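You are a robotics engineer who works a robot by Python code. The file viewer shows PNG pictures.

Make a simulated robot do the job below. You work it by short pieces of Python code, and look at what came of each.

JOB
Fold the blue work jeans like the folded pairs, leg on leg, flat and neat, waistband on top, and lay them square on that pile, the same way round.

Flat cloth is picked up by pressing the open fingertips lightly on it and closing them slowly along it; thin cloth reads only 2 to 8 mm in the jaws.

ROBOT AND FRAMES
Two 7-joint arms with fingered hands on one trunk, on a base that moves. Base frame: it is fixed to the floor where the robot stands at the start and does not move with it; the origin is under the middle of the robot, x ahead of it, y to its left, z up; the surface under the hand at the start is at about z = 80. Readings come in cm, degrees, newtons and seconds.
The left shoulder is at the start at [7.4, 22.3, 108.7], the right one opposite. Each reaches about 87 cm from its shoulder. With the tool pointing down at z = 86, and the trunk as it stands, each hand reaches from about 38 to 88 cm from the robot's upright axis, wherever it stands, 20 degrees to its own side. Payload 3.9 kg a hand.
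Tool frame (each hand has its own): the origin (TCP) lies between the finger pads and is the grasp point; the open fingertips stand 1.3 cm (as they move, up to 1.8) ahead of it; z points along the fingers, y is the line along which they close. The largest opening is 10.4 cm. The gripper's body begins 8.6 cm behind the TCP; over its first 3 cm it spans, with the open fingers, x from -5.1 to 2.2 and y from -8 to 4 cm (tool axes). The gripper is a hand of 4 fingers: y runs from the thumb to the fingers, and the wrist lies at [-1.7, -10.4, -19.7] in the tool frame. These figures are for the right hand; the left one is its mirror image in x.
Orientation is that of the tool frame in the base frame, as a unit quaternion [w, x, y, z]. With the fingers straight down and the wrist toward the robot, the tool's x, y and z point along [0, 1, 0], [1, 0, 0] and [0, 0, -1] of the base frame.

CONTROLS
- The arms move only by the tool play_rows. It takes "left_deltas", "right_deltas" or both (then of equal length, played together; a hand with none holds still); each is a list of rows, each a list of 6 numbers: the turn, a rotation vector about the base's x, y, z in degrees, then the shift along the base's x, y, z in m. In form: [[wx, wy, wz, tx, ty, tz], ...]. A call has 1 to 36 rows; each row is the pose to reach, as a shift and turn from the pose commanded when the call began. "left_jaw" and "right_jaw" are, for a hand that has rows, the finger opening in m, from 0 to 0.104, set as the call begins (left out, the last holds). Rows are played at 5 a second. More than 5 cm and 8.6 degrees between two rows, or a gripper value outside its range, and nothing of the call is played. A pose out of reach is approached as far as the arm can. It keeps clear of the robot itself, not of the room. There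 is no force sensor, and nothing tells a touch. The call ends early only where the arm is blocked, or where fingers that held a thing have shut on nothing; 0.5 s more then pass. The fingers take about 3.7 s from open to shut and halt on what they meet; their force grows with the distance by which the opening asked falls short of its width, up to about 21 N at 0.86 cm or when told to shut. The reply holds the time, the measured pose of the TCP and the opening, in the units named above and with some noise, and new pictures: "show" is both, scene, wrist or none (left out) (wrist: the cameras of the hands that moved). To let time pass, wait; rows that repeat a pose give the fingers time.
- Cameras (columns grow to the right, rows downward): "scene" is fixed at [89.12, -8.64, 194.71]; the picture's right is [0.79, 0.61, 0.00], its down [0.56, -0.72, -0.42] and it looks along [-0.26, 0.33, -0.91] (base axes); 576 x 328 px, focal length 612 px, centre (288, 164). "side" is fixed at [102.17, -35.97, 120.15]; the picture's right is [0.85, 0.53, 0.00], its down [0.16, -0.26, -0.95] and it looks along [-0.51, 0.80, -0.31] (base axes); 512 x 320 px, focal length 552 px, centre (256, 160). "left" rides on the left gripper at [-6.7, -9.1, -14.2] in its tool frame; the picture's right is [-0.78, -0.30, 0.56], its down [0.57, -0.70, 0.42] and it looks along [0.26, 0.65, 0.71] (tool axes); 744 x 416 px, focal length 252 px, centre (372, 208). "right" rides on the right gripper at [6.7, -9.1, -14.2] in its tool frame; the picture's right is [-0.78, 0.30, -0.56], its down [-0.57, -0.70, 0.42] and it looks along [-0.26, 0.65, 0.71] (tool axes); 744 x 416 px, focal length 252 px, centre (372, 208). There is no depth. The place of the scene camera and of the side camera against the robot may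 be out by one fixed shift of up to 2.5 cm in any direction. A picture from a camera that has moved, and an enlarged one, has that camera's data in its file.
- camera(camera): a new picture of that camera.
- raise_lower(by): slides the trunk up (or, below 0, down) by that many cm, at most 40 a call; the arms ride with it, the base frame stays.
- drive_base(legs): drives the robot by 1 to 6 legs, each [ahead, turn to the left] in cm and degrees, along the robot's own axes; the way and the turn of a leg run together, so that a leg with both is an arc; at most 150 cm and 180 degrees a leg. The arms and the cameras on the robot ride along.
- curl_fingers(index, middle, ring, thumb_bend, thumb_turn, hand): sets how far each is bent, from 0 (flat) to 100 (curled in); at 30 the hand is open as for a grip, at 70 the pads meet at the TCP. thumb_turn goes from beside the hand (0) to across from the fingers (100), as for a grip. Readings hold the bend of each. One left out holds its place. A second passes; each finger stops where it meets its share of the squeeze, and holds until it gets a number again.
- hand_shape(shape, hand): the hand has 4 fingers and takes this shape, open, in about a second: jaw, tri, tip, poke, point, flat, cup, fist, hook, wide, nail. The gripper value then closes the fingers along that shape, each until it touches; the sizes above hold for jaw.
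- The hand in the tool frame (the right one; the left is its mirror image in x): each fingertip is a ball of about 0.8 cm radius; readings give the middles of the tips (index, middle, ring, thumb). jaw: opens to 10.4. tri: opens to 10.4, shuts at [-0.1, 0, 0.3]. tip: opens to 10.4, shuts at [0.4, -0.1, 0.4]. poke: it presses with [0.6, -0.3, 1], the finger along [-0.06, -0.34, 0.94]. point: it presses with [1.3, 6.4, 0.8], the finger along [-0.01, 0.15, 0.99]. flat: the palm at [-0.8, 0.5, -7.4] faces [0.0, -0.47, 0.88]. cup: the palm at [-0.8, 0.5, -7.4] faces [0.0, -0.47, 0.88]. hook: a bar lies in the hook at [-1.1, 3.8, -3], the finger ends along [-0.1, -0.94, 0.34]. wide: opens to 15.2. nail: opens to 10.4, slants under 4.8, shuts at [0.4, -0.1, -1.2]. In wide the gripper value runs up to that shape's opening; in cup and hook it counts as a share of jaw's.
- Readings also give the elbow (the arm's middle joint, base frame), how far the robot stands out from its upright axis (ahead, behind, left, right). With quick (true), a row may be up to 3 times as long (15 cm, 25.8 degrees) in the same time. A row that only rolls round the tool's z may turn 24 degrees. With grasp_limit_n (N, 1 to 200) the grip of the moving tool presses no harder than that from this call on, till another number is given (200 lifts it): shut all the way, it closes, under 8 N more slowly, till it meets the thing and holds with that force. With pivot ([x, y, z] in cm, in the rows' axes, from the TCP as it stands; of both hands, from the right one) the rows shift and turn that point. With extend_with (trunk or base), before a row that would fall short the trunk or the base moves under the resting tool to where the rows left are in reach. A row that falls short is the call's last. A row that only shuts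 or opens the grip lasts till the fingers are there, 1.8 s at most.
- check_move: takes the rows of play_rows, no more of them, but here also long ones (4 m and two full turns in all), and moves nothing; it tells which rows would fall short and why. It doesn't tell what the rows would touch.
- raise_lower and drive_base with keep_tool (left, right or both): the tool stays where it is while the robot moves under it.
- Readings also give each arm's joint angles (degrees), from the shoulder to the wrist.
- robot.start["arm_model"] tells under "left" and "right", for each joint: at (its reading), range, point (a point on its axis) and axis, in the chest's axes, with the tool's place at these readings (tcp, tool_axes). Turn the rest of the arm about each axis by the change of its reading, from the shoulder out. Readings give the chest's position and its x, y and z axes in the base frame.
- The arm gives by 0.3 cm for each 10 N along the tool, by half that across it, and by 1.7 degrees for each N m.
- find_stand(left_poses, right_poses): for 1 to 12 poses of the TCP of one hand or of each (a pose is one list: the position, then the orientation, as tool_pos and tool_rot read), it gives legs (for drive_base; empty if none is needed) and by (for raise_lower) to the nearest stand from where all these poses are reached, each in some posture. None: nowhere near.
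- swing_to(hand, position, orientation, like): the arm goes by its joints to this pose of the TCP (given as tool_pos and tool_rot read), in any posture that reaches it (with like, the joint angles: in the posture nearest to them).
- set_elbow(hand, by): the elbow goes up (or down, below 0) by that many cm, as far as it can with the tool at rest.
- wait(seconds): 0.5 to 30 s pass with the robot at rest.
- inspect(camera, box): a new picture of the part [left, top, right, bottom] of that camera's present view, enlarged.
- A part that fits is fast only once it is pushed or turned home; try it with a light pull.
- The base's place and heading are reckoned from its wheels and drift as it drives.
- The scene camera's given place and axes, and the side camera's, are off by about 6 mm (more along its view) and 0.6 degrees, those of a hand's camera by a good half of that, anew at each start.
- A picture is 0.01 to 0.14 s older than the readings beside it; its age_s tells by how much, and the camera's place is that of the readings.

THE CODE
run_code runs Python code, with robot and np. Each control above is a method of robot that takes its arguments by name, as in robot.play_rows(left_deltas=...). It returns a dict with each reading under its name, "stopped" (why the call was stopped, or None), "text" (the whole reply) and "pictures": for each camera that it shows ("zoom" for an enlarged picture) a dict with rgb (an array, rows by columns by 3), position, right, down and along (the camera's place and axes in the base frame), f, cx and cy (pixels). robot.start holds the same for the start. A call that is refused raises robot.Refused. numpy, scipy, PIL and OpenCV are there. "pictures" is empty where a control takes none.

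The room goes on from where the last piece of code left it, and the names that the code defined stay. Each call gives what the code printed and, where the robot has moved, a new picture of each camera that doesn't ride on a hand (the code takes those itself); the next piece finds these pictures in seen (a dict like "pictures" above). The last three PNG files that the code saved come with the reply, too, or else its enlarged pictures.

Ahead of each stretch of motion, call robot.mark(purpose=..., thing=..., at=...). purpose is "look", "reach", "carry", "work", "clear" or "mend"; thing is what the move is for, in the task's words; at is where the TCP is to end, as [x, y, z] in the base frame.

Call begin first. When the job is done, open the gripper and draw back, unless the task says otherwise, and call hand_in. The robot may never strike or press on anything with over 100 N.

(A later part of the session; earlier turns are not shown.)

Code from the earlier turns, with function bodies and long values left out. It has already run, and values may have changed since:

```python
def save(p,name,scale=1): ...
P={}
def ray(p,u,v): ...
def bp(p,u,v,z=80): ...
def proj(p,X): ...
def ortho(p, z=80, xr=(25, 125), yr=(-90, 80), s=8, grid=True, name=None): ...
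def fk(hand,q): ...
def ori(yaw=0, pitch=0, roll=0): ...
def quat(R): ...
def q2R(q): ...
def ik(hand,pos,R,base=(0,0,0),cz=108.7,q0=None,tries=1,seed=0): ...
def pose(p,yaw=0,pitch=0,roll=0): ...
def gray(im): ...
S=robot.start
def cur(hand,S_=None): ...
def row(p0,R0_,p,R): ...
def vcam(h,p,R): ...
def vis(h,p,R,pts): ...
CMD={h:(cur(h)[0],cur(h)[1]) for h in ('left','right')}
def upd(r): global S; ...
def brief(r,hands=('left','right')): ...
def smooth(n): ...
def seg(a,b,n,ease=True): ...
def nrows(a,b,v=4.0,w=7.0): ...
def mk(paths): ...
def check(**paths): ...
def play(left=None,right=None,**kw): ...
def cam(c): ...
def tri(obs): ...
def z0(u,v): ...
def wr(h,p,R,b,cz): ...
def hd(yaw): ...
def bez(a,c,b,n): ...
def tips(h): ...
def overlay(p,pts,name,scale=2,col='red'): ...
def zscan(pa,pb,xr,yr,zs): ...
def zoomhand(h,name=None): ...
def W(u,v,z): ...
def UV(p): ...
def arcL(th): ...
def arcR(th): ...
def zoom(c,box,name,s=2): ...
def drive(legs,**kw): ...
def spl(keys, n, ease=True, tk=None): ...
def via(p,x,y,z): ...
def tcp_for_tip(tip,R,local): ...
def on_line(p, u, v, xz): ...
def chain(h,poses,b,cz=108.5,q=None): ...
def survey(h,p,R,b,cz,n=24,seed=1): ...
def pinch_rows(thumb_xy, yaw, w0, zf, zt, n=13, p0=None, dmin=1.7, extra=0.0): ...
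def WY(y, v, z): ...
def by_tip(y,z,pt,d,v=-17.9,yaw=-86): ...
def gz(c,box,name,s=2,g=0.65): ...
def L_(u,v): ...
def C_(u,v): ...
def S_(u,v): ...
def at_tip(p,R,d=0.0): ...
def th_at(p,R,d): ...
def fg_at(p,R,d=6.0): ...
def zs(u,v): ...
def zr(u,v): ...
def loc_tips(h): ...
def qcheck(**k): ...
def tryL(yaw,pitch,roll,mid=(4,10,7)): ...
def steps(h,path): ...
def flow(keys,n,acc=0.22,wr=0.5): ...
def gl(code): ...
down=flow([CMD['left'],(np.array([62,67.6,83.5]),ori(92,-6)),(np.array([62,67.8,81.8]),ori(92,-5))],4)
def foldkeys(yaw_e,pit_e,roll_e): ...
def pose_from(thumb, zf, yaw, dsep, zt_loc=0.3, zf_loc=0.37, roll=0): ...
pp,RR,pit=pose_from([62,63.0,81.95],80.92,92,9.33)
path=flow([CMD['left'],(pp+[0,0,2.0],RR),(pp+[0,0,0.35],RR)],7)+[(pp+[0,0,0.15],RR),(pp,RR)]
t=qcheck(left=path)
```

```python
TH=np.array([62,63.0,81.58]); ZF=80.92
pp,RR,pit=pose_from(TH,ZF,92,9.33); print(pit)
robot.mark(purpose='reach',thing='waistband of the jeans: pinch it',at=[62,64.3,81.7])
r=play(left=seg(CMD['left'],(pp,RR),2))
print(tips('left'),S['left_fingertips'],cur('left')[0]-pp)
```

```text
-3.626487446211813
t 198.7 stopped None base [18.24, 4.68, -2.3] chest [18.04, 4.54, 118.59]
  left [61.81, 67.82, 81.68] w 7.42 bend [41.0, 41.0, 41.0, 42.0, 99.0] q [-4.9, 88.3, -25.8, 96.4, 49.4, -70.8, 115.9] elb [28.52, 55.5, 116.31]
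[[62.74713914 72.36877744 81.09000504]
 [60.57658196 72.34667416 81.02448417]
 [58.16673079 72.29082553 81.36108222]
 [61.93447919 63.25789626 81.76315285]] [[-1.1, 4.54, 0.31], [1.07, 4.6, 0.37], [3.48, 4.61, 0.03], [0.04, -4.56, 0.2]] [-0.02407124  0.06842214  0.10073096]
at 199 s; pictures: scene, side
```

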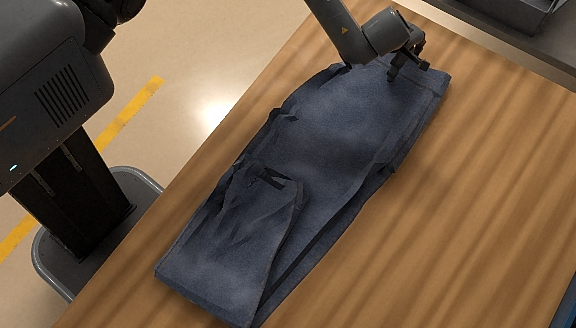

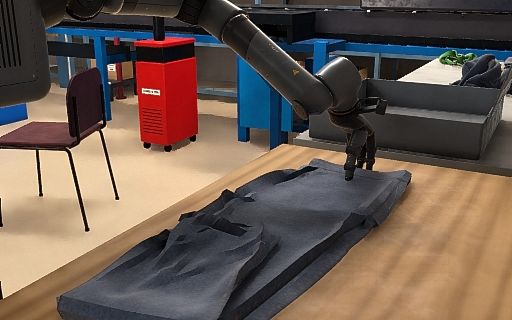

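```python
def closerows(w0,w1,TH,ZF,yaw,lead=0.15,hold=1,zt_loc=0.3,zf_loc=0.38,ZF1=None):
    rows=[];T=(w0-w1)/2.81;n=int(np.ceil(T/0.2))
    for i in range(1,n+1):
        w=max(w1,w0-2.81*(i*0.2+lead))
        a=(w0-w)/(w0-w1)
        zf=ZF if ZF1 is None else ZF+(ZF1-ZF)*a
        p_,R_,pit=pose_from(TH,zf,yaw,w+1.87,zt_loc,zf_loc); rows.append((p_,R_))
    return rows+[rows[-1]]*hold,pit
rows,pit=closerows(7.42,4.6,TH,80.94,92); print(len(rows),pit)
r=play(left=rows,left_jaw=0.046)
print(tips('left'),S['left_fingertips'],cur('left')[0]-rows[-1][0])
gz('left',[310,170,450,330],'z2.png',2)
gz('side',[310,135,410,197],'z1.png',2)
```

```text
7 -4.9680245041747675
t 200.6 stopped None base [18.24, 4.68, -2.3] chest [18.03, 4.54, 118.59]
  left [61.88, 66.51, 81.72] w 2.69 bend [61.0, 58.0, 62.0, 60.0, 100.0] q [-5.2, 88.4, -25.1, 98.1, 50.5, -71.6, 116.5] elb [28.4, 55.5, 116.3]
[[62.73210933 68.38793202 81.12781674]
 [60.69861348 68.72695179 81.13557665]
 [58.80705235 68.19359441 81.44962507]
 [62.05357034 64.7418462  81.64186248]] [[-0.92, 1.89, 0.43], [1.1, 2.3, 0.39], [3.01, 1.81, 0.12], [-0.11, -1.76, 0.23]] [-0.00383611  0.18350157  0.1282053 ]
at 201 s; pictures: scene, side, z2.png, z1.png
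```

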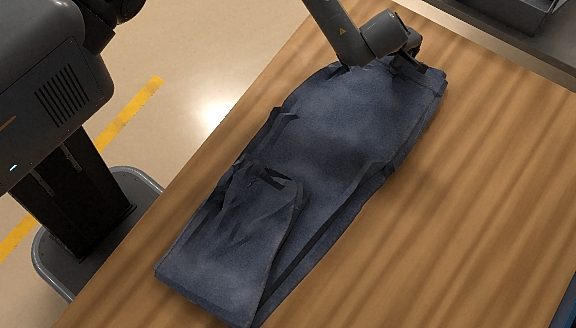

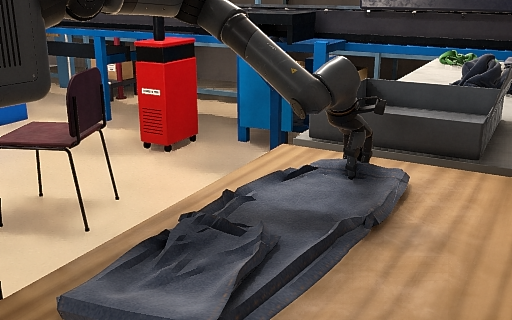

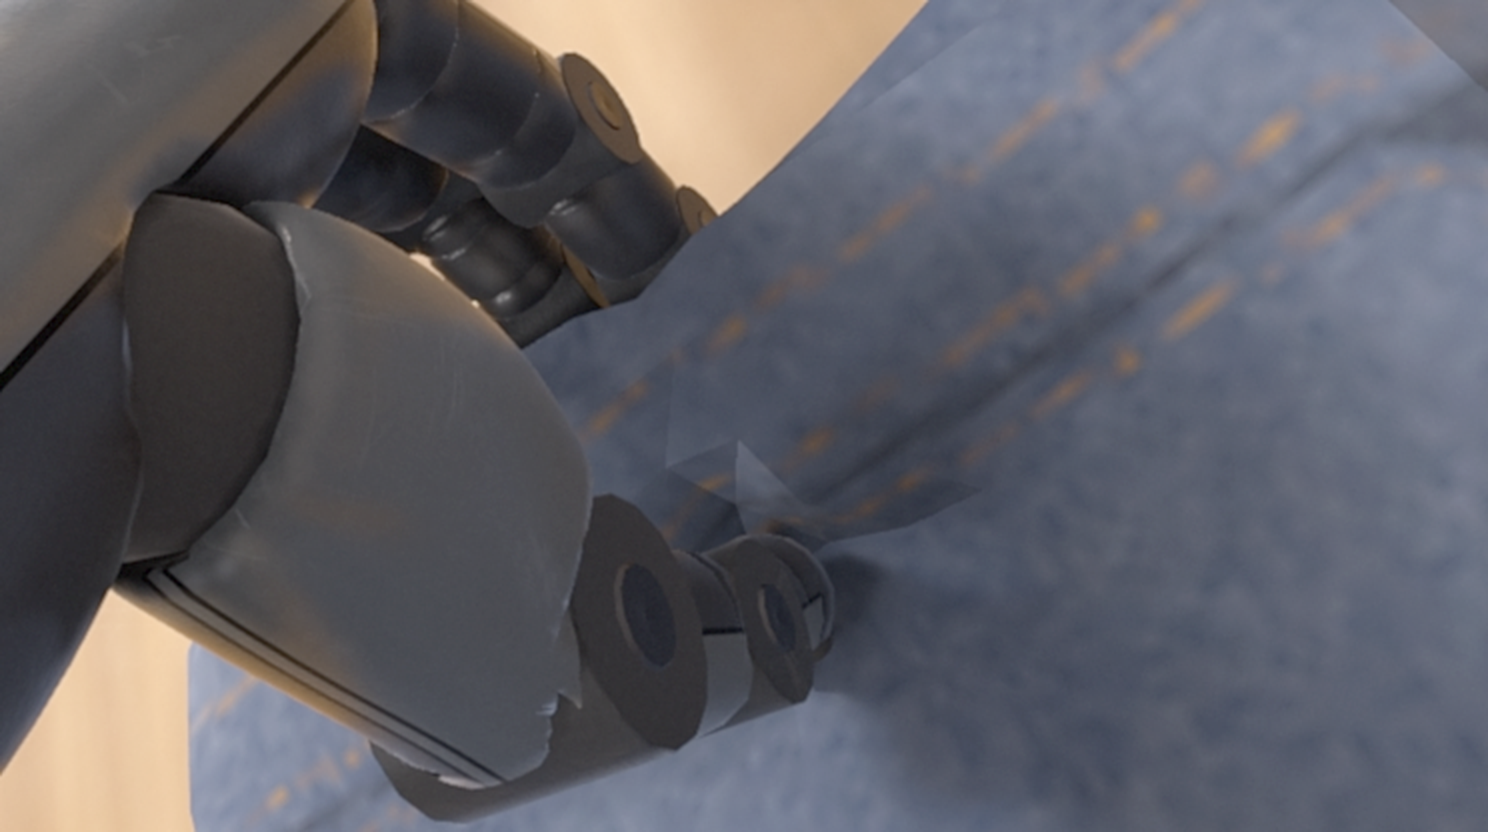

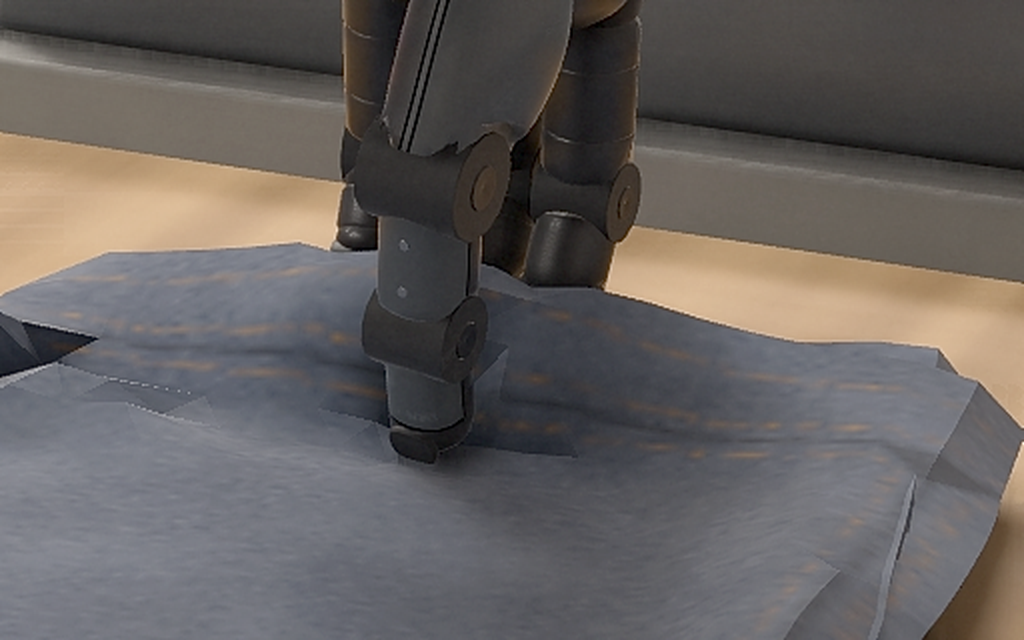

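```python
pp,RR,pit=pose_from([62,62.9,81.66],81.03,92,3.85,0.25,0.42); print(pit,pp)
rows=seg(CMD['left'],(pp,RR),5)
r=play(left=rows)
print(tips('left'),S['left_fingertips'],cur('left')[0]-rows[-1][0])
gz('left',[310,170,450,330],'z2.png',2)
gz('side',[310,135,410,197],'z1.png',2)
gz('scene',[350,20,470,100],'z3.png',2)
```

```text
-6.88047474066286 [61.92948522 64.91927923 81.66800352]
t 202.1 stopped None base [18.24, 4.68, -2.3] chest [18.02, 4.56, 118.59]
  left [61.85, 65.17, 81.8] w 2.52 bend [61.0, 59.0, 64.0, 61.0, 100.0] q [-5.9, 88.8, -24.1, 99.8, 52.3, -72.0, 116.7] elb [28.4, 55.48, 116.59]
[[62.68066749 67.15818658 81.15532516]
 [60.60505801 67.29365231 81.19998307]
 [58.72830852 66.62930868 81.67015209]
 [61.89539845 63.22628645 81.70451903]] [[-0.9, 2.02, 0.41], [1.17, 2.22, 0.35], [3.07, 1.57, -0.04], [0.02, -1.92, 0.32]] [-0.07948522  0.25072077  0.13199648]
at 202 s; pictures: scene, side, z2.png, z1.png, z3.png
```

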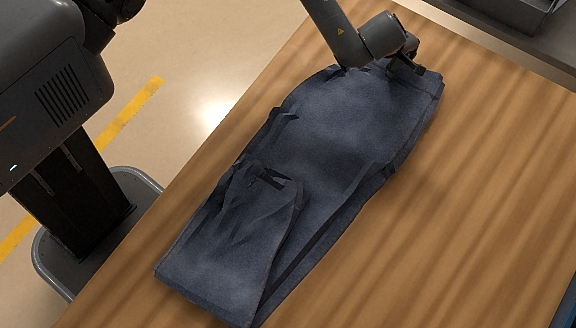

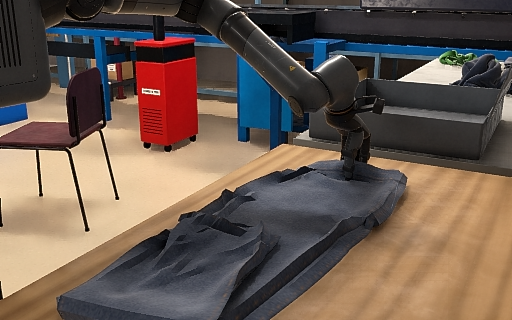

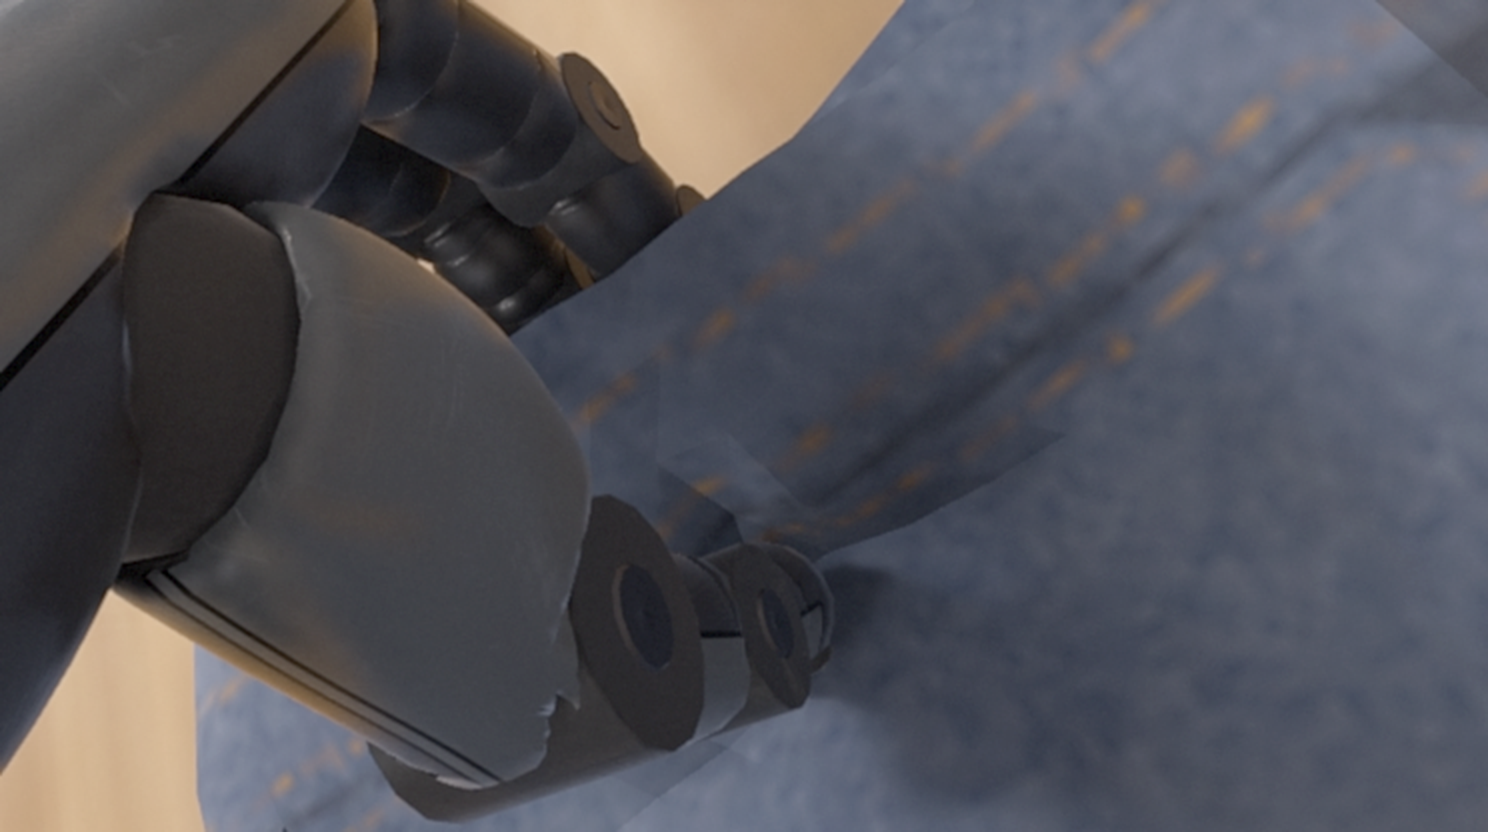

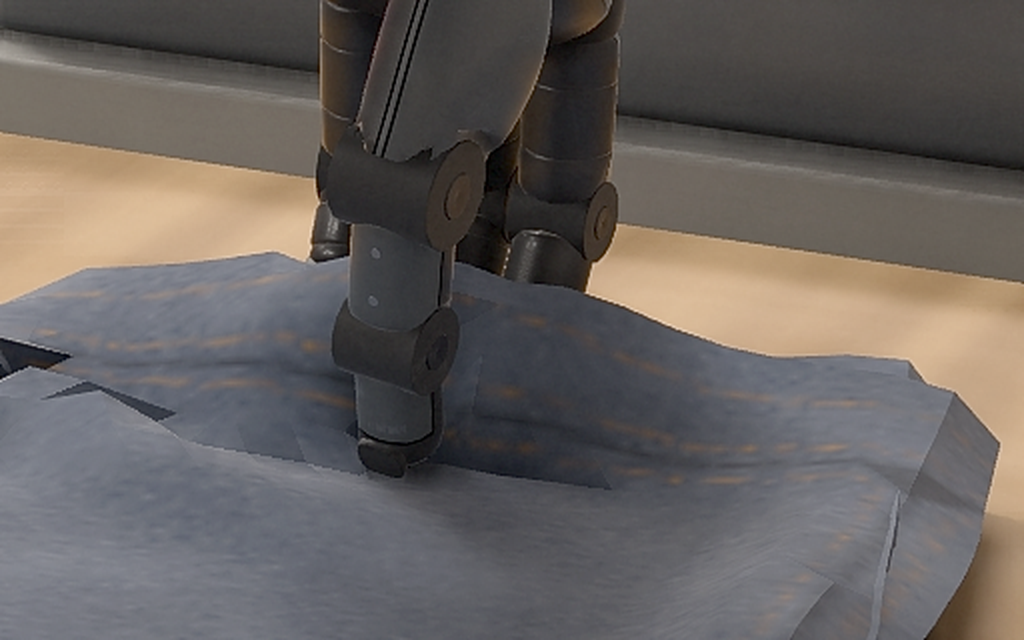

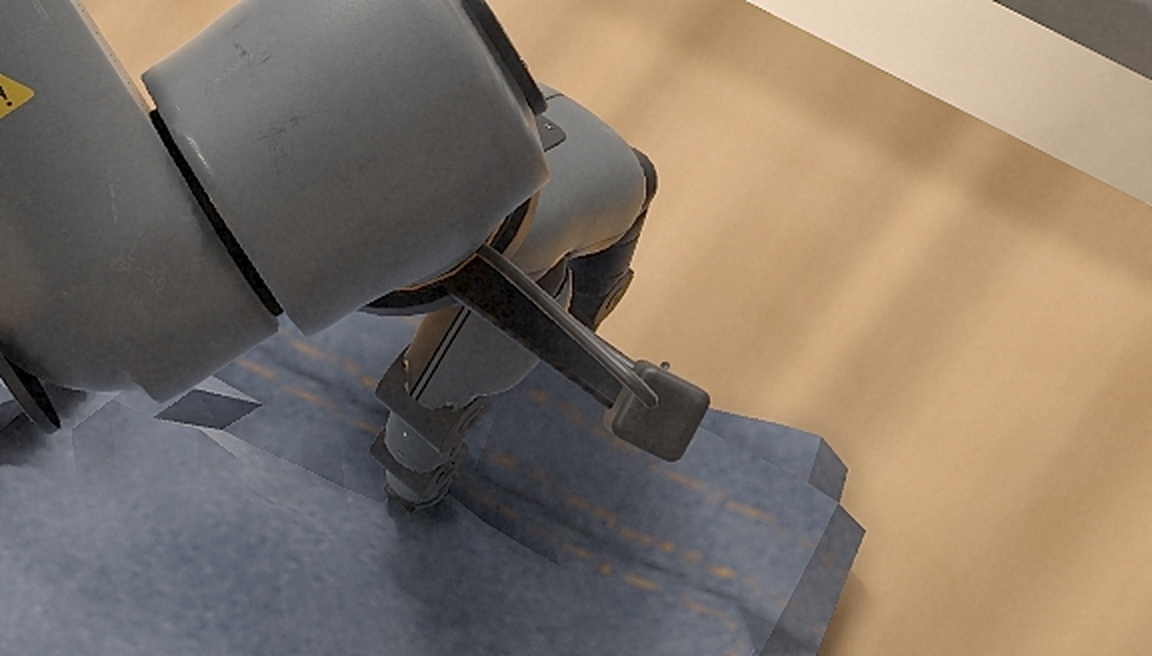

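```python
pp,RR,pit=pose_from([62,62.9,81.62],81.05,92,2.4,0.3,0.42); print(pit,pp)
rows=seg(CMD['left'],(pp,RR),4,ease=False)+[(pp,RR)]*4
r=play(left=rows,left_jaw=0.0)
print(tips('left'),S['left_fingertips'],cur('left')[0]-rows[-1][0])
gz('left',[310,170,450,330],'z2.png',2)
gz('side',[310,135,410,197],'z1.png',2)
```

```text
-10.859152655012792 [61.95415609 64.21279778 81.67348195]
t 204.3 stopped None base [18.24, 4.68, -2.3] chest [18.01, 4.54, 118.59]
  left [61.95, 64.4, 81.86] w 1.12 bend [67.0, 66.0, 67.0, 67.0, 100.0] q [-6.9, 89.4, -22.1, 99.8, 56.8, -70.5, 114.5] elb [28.21, 55.5, 117.0]
[[62.71010009 65.67102544 81.23195367]
 [60.85107313 65.60792773 81.32216144]
 [58.90790447 65.35823051 81.51772952]
 [61.93198805 63.71274097 81.9980239 ]] [[-0.8, 1.34, 0.39], [1.06, 1.32, 0.3], [3.01, 1.1, 0.14], [0.04, -0.7, -0.01]] [-0.00415609  0.18720222  0.18651805]
at 204 s; pictures: scene, side, z2.png, z1.png
```

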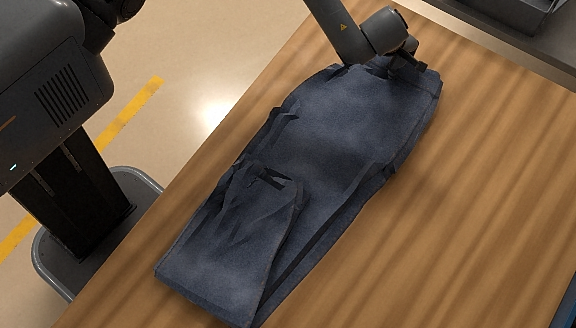

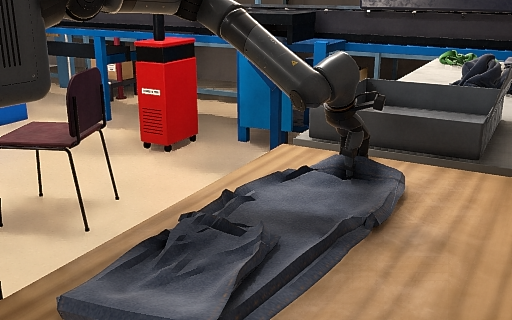

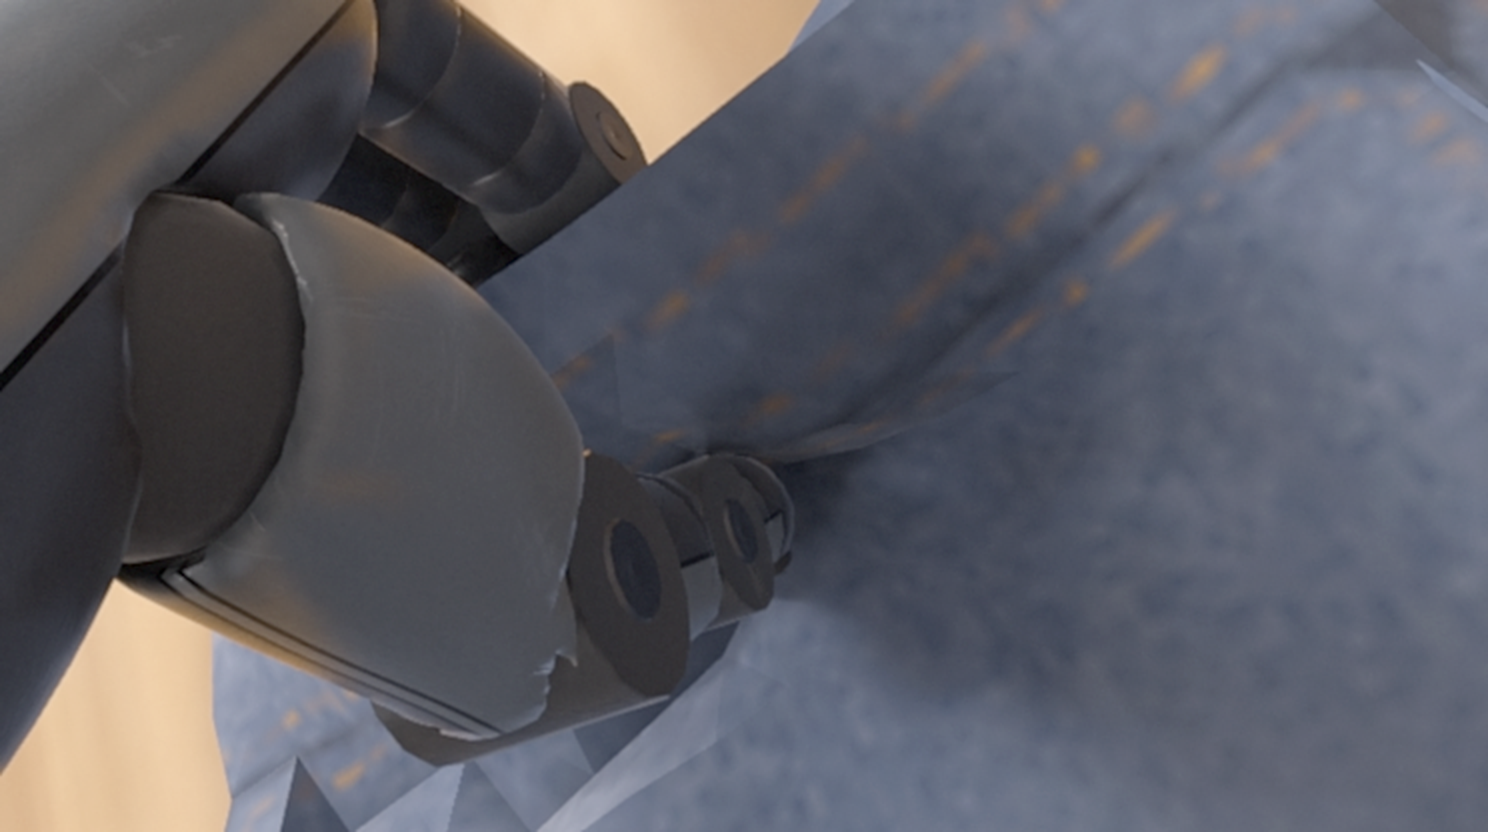

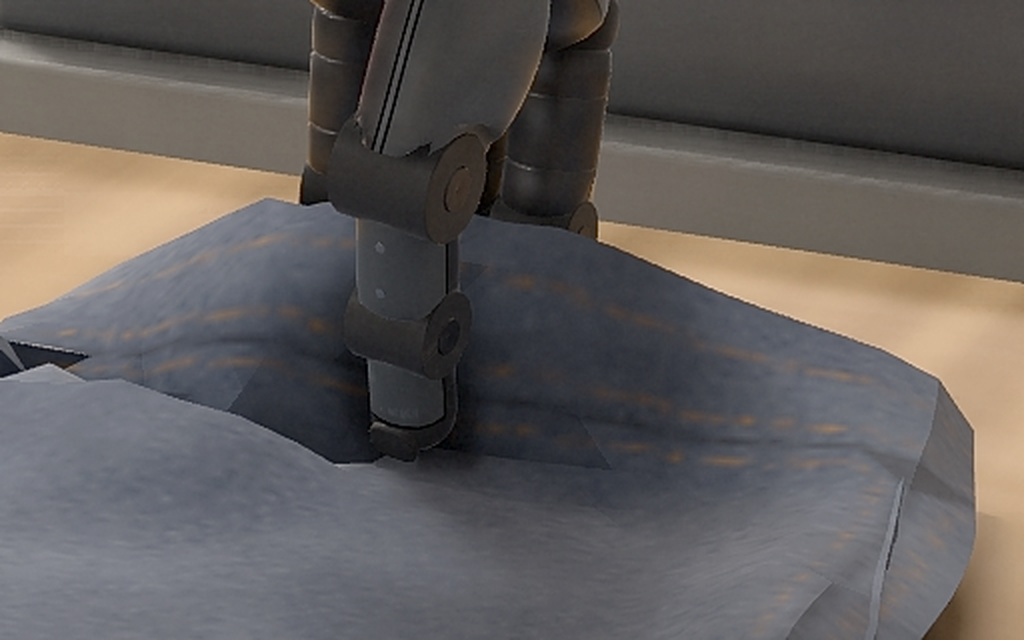

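```python
pc,Rc=CMD['left']
rows=flow([CMD['left'],(pc+[0,-1.0,2.5],Rc),(np.array([62,56,90.5]),ori(92,-10)),(np.array([62,49,96.]),ori(91.5,-10,2))],11,acc=0.25)
t=qcheck(left=rows); print(t,steps('left',rows))
if 'every row' in t:
    robot.mark(purpose='work',thing='waist third of the jeans: fold it over onto the legs',at=[62.6,7,85.5])
    r=play(left=rows)
    print(S['left_fingertips'])
    cam('left'); save(P['left'],'left.png',1.5)
    gz('side',[200,70,440,220],'z1.png',2)
    gz('scene',[240,0,470,190],'z3.png',2)
```

```text
every row is in reach (np.float64(2.40600599787293), np.float64(0.5541571173179017))
t 207.0 stopped None base [18.24, 4.68, -2.3] chest [18.08, 4.61, 118.62]
  left [62.04, 49.08, 96.0] w 0.94 bend [67.0, 66.0, 70.0, 67.0, 100.0] q [-8.6, 112.2, -5.6, 127.1, 79.6, -84.0, 131.6] elb [29.8, 53.5, 128.9]
[[-0.83, 1.12, 0.38], [1.07, 1.26, 0.29], [3.05, 0.79, 0.01], [-0.05, -0.63, 0.18]]
at 208 s; pictures: scene, side, left.png, z1.png, z3.png
```

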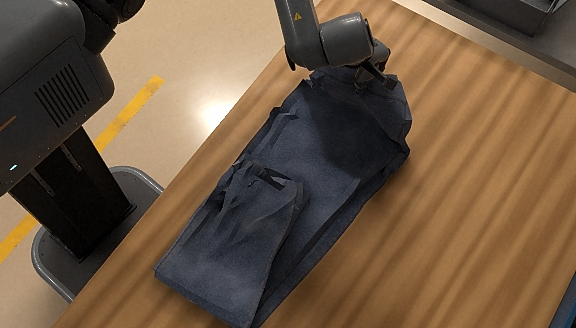

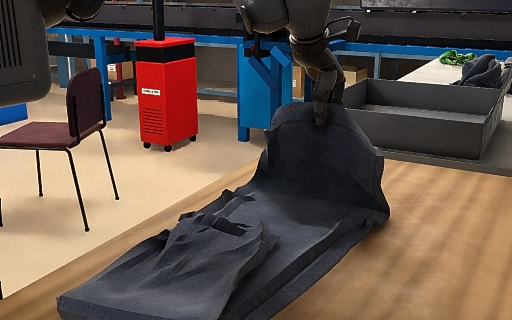

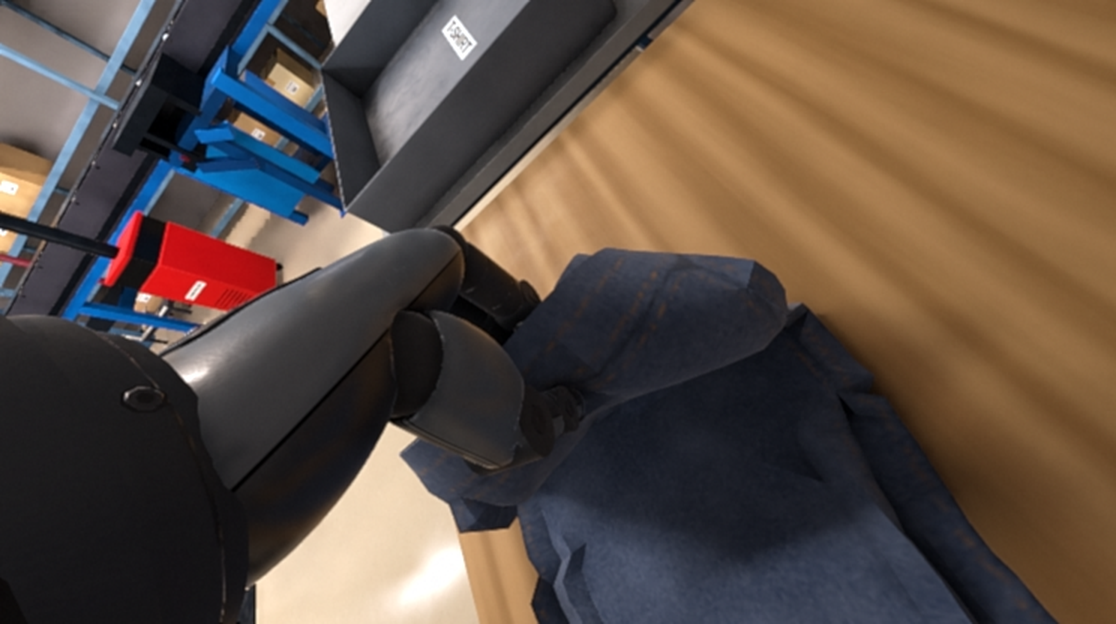

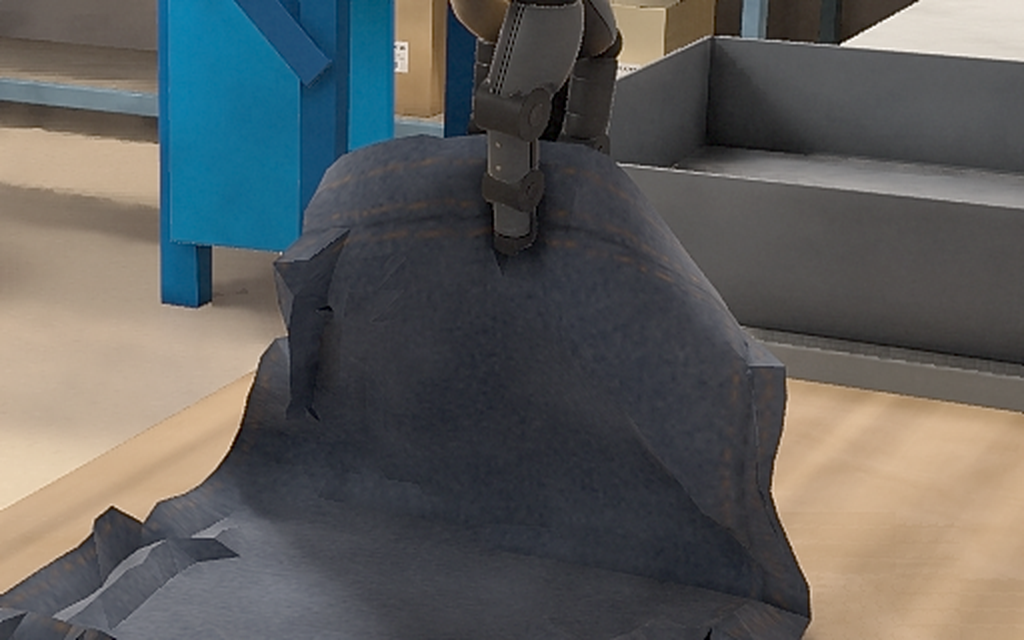

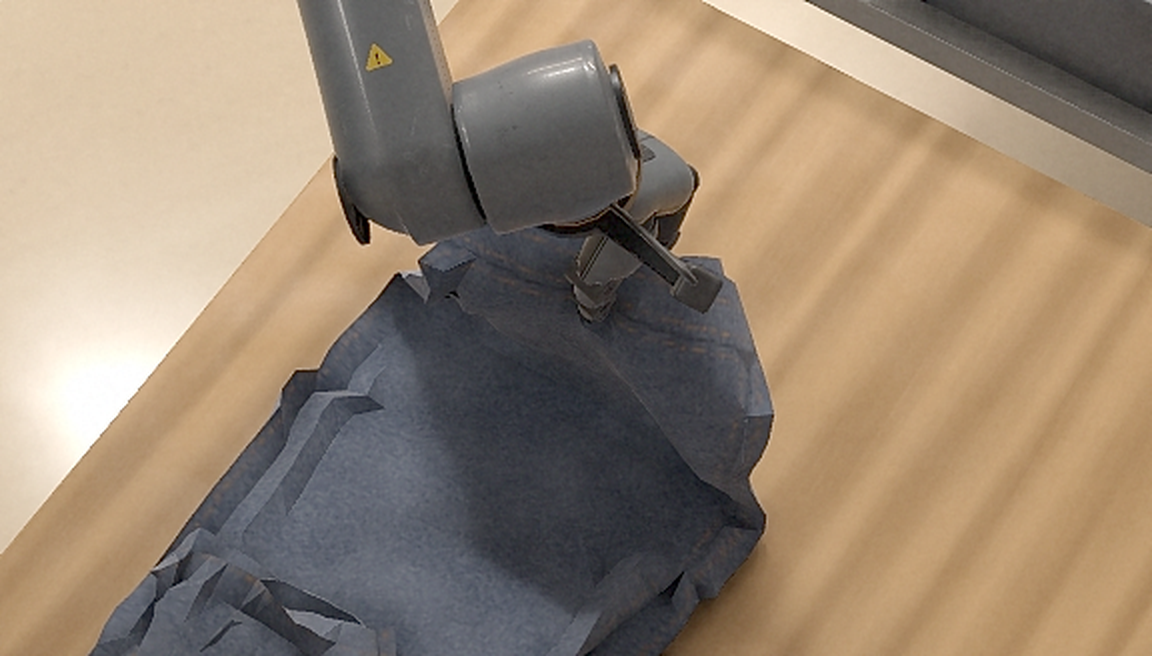

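```python
rows=flow([CMD['left'],(np.array([62.1,40,103.]),ori(91,-10,4)),(np.array([62.2,32,105.5]),ori(90,-10,6)),(np.array([62.4,25,101.8]),ori(89.5,-10,8)),(np.array([62.5,19,96.3]),ori(89,-10,10))],18,acc=0.2)
rest=flow([rows[-1],(np.array([62.6,11,88.5]),ori(88.5,-8,11)),(np.array([62.6,6.3,85]),ori(88.5,-8,11)),(np.array([62.6,-2,85]),ori(88.5,-10,11))],14)
t=qcheck(left=rows+rest); print(t,steps('left',rows))
if 'every row' in t:
    r=play(left=rows)
    print(S['left_fingertips'])
    cam('left'); save(P['left'],'left.png',1.5)
    gz('side',[90,90,370,290],'z1.png',2)
    gz('scene',[130,110,410,300],'z3.png',2)
```

```text
every row is in reach (np.float64(2.3997164471535886), np.float64(0.6656844159294447))
t 211.5 stopped None base [18.24, 4.68, -2.3] chest [18.09, 4.58, 118.55]
  left [62.54, 19.09, 96.29] w 0.94 bend [67.0, 67.0, 70.0, 68.0, 100.0] q [95.7, 64.1, -93.1, 126.4, 101.4, -99.9, 167.0] elb [50.29, 42.7, 128.27]
[[-0.83, 1.12, 0.38], [1.07, 1.26, 0.29], [3.05, 0.79, 0.01], [-0.05, -0.63, 0.18]]
at 212 s; pictures: scene, side, left.png, z1.png, z3.png
```

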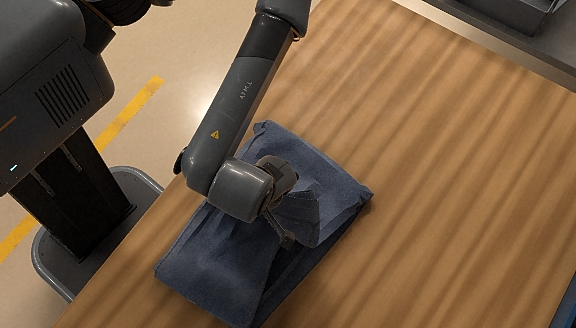

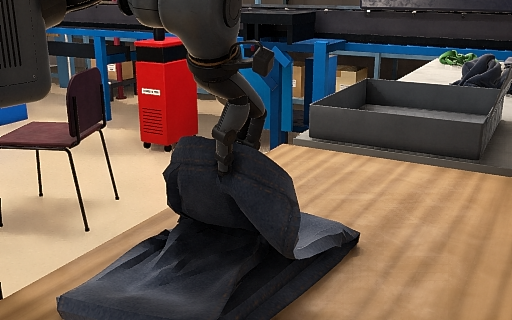

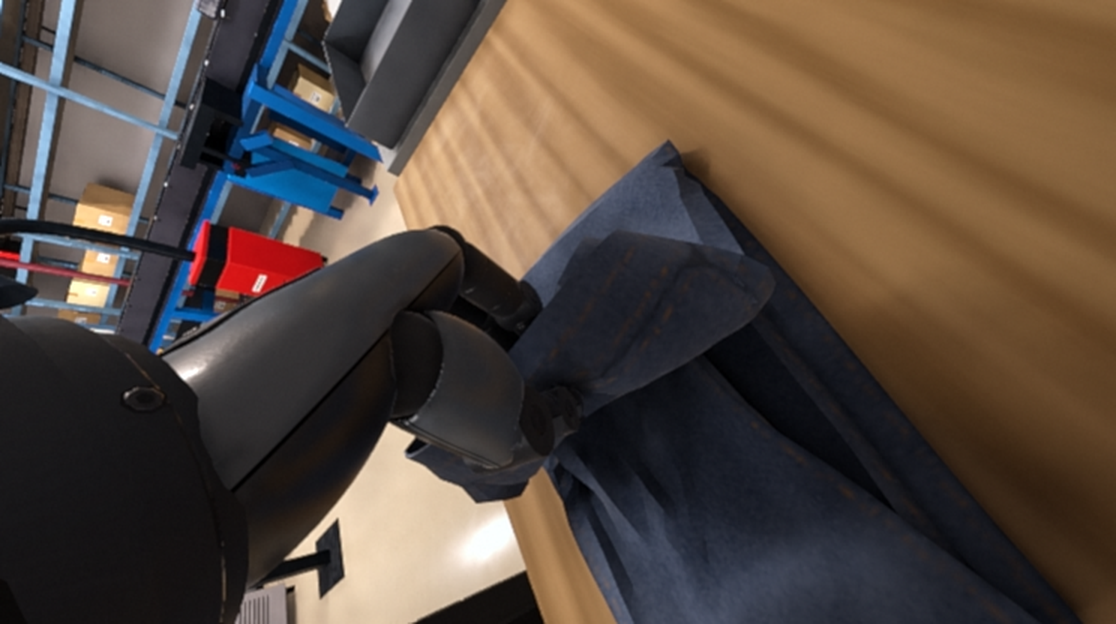

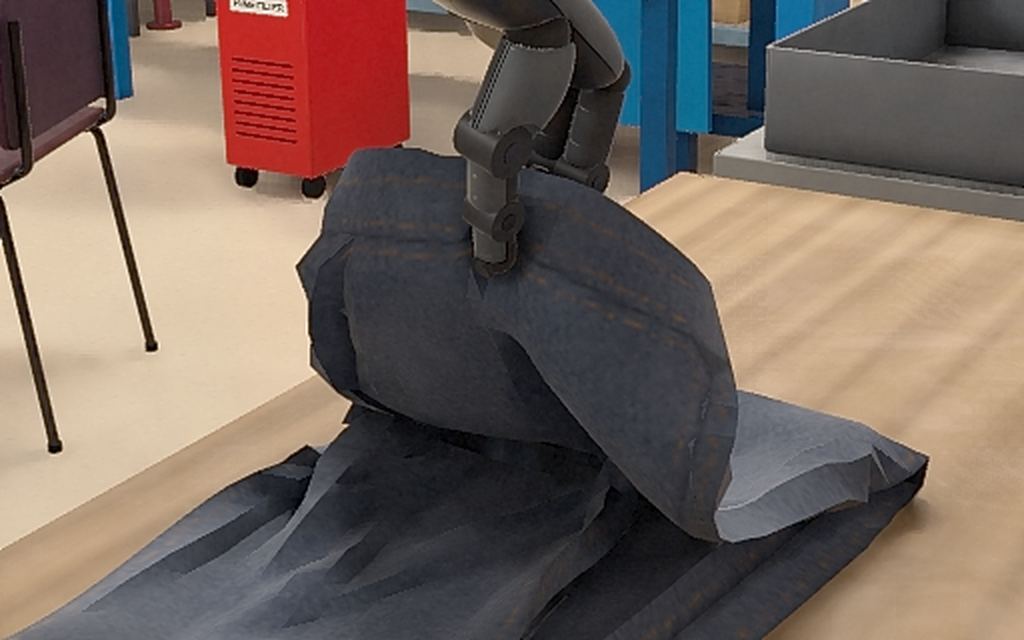

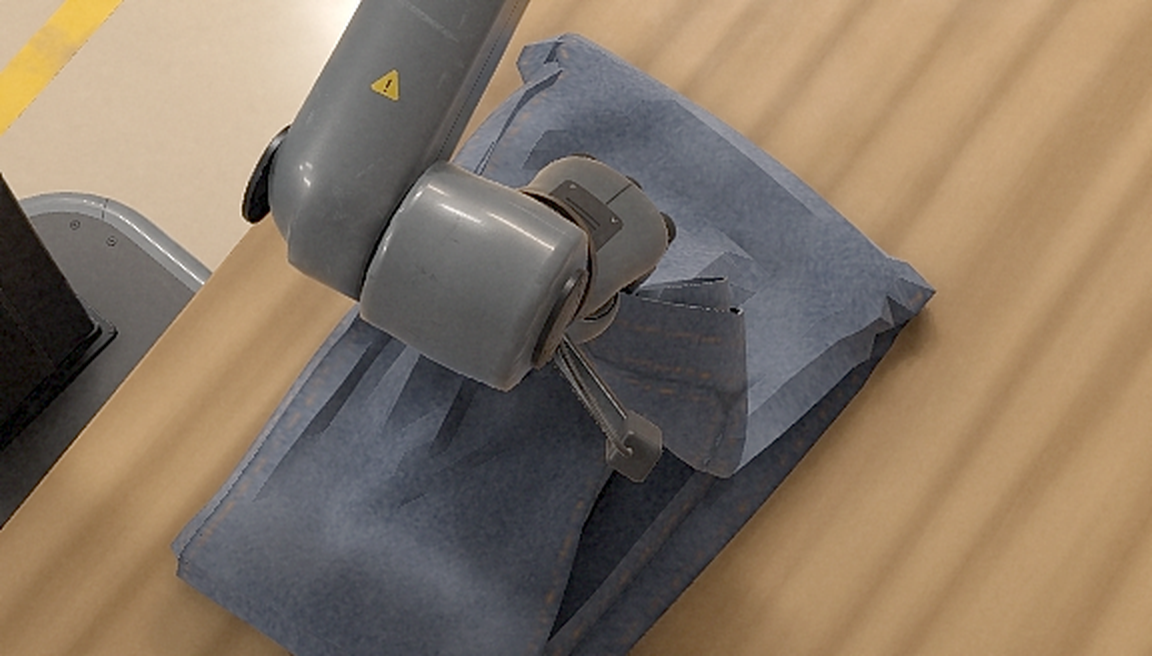

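```python
rows=flow([CMD['left'],(np.array([62.6,13.5,92.]),ori(89,-6,9)),(np.array([62.7,9.5,88.5]),ori(88.5,-2,10))],7,acc=0.25)
rest=flow([rows[-1],(np.array([62.7,6.3,85]),ori(88.5,0,12)),(np.array([62.6,-2,85]),ori(88.5,-10,11))],14)
t=qcheck(left=rows+rest); print(t,steps('left',rows))
if 'every row' in t:
    r=play(left=rows)
    print(S['left_fingertips'])
    cam('left'); cam('scene')
    gz('side',[50,120,370,320],'z1.png',2)
    gz('scene',[110,120,410,328],'z3.png',2)
    ortho(P['scene'],z=83,xr=(40,85),yr=(-10,45),s=18,name='o_scene.png')
```

```text
every row is in reach (np.float64(2.192873022066185), np.float64(1.682021055648321))
t 213.8 stopped None base [18.24, 4.68, -2.3] chest [18.08, 4.61, 118.59]
  left [62.72, 9.54, 88.43] w 0.94 bend [67.0, 66.0, 70.0, 68.0, 100.0] q [109.6, 30.2, -113.3, 108.1, 111.6, -85.2, 172.7] elb [55.29, 25.89, 130.51]
[[-0.83, 1.12, 0.38], [1.07, 1.26, 0.29], [3.05, 0.79, 0.01], [-0.05, -0.63, 0.18]]
at 215 s; pictures: scene, side, z1.png, z3.png, o_scene.png
```

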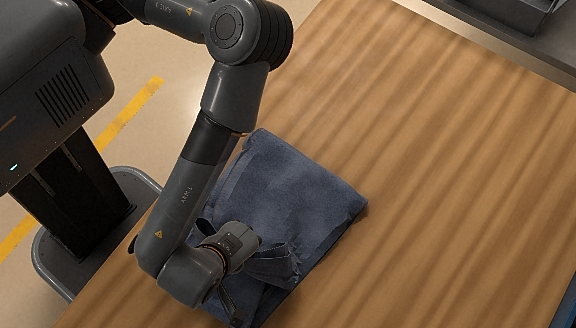

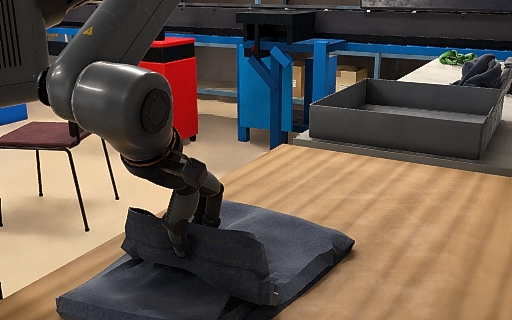

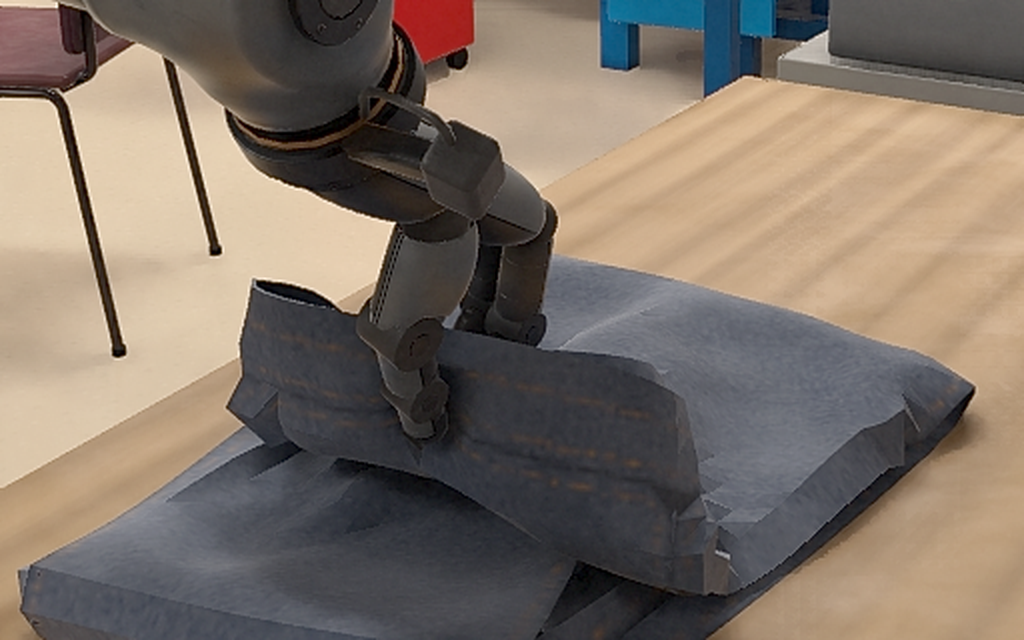

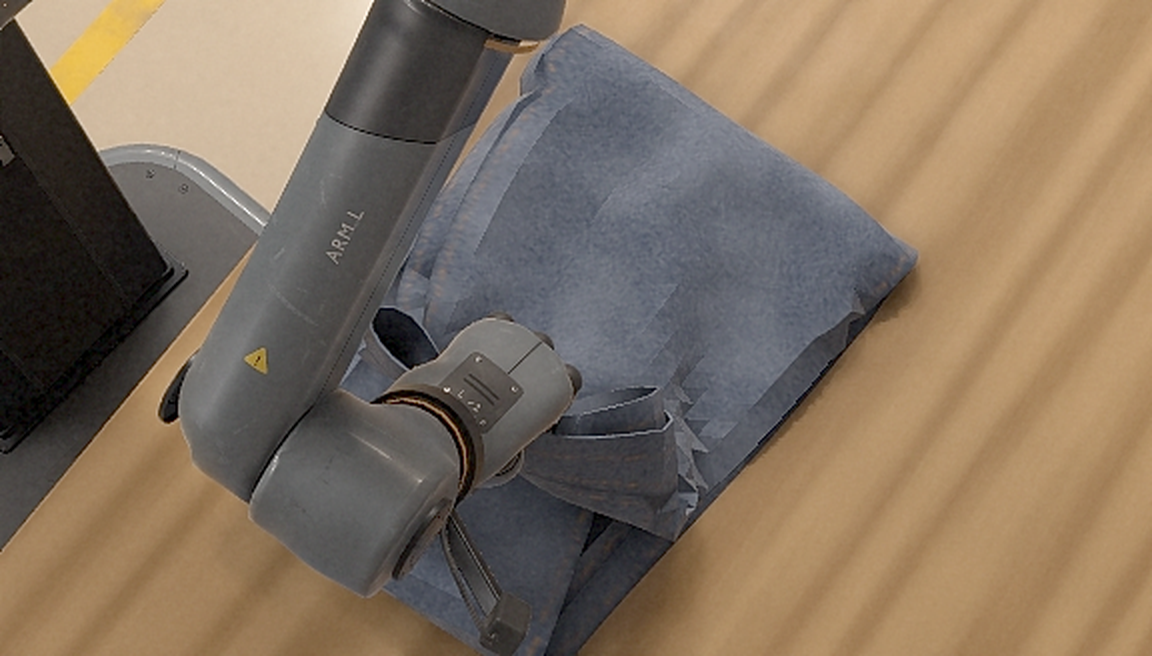

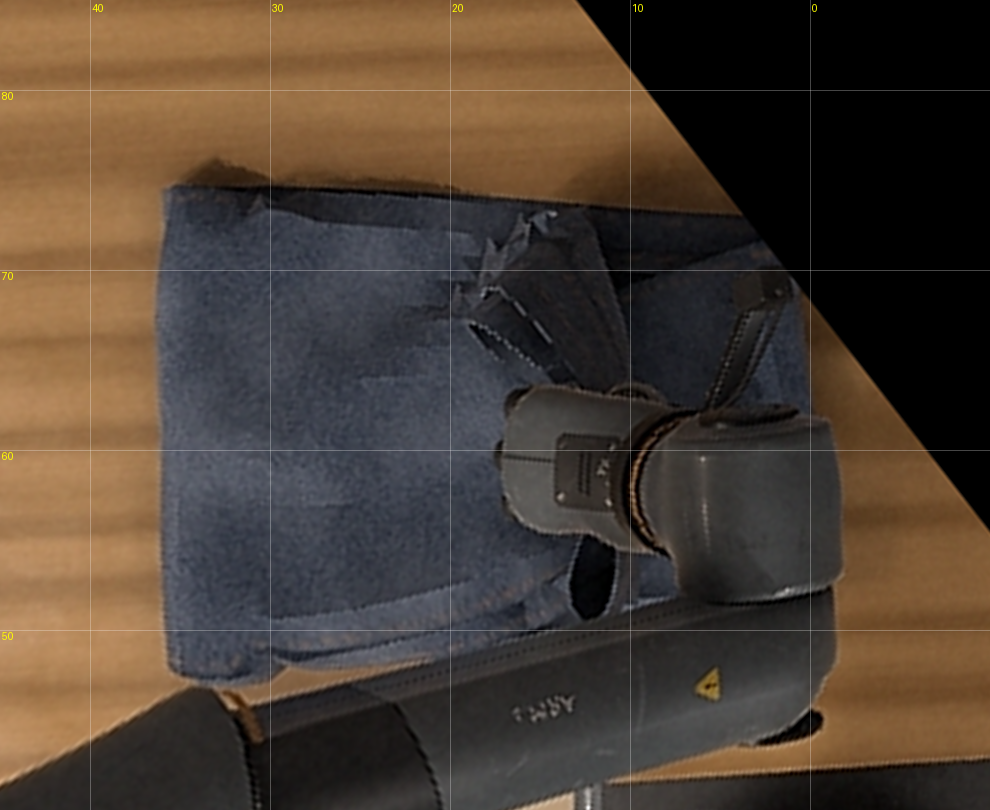

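```python
for y_,p_,r_ in [(88.5,10,14),(88.5,15,18),(88.5,20,20),(85,20,20),(85,25,20),(88.5,25,25),(85,30,25),(85,15,12),(80,25,15)]:
    rows=flow([CMD['left'],(np.array([62.7,6.8,86.3]),ori(y_,p_,r_))],8)
    print(y_,p_,r_,qcheck(left=rows)[:170])
```

```text
88.5 10 14 every row is in reach
88.5 15 18 every row is in reach
88.5 20 20 every row is in reach
85 20 20 every row is in reach
85 25 20 every row is in reach
88.5 25 25 every row is in reach
85 30 25 every row is in reach
85 15 12 every row is in reach
80 25 15 every row is in reach
at 215 s; pictures: scene, side
```

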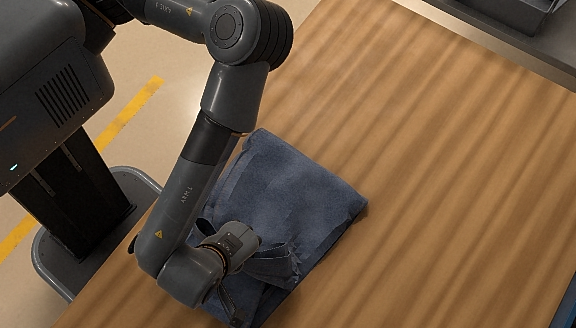

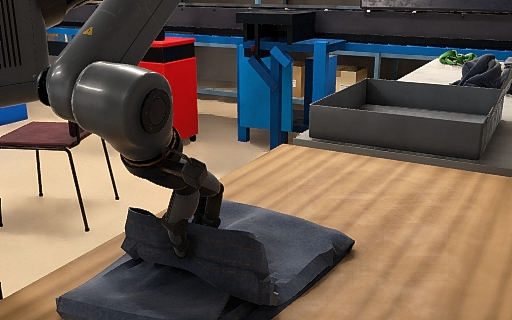

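```python
best=None
for y_,p_,r_ in [(85,25,12),(83,25,14),(85,22,14),(85,25,17),(85,20,15),(85,25,20)]:
    Rk=ori(y_,p_,r_)
    rows=flow([CMD['left'],(np.array([62.7,7.0,86.0]),Rk)],8,acc=0.3)
    t=qcheck(left=rows); print(y_,p_,r_,np.round(Rk[:,0],2),t[:100])
    if 'every row' in t and best is None: best=rows
r=play(left=best)
print(S['left_fingertips'])
cam('left'); cam('scene')
gz('side',[50,120,370,320],'z1.png',2)
save(P['left'],'left.png',1.5)
ortho(P['scene'],z=83,xr=(40,85),yr=(-10,45),s=18,name='o_scene.png')
```

```text
85 25 12 [-0.97  0.09  0.21] every row is in reach
83 25 14 [-0.96  0.12  0.24] every row is in reach
85 22 14 [-0.97  0.08  0.24] every row is in reach
85 25 17 [-0.95  0.08  0.29] every row is in reach
85 20 15 [-0.96  0.08  0.26] every row is in reach
85 25 20 [-0.94  0.08  0.34] every row is in reach
t 216.4 stopped None base [18.24, 4.68, -2.3] chest [18.07, 4.55, 118.52]
  left [62.69, 7.05, 85.95] w 0.94 bend [66.0, 66.0, 70.0, 68.0, 100.0] q [107.1, 1.0, -120.1, 83.8, 115.6, -104.3, 167.5] elb [53.59, 12.8, 124.2]
[[-0.85, 1.23, 0.37], [1.03, 1.29, 0.47], [3.05, 0.79, 0.01], [-0.14, -0.65, -0.02]]
at 217 s; pictures: scene, side, z1.png, left.png, o_scene.png
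```

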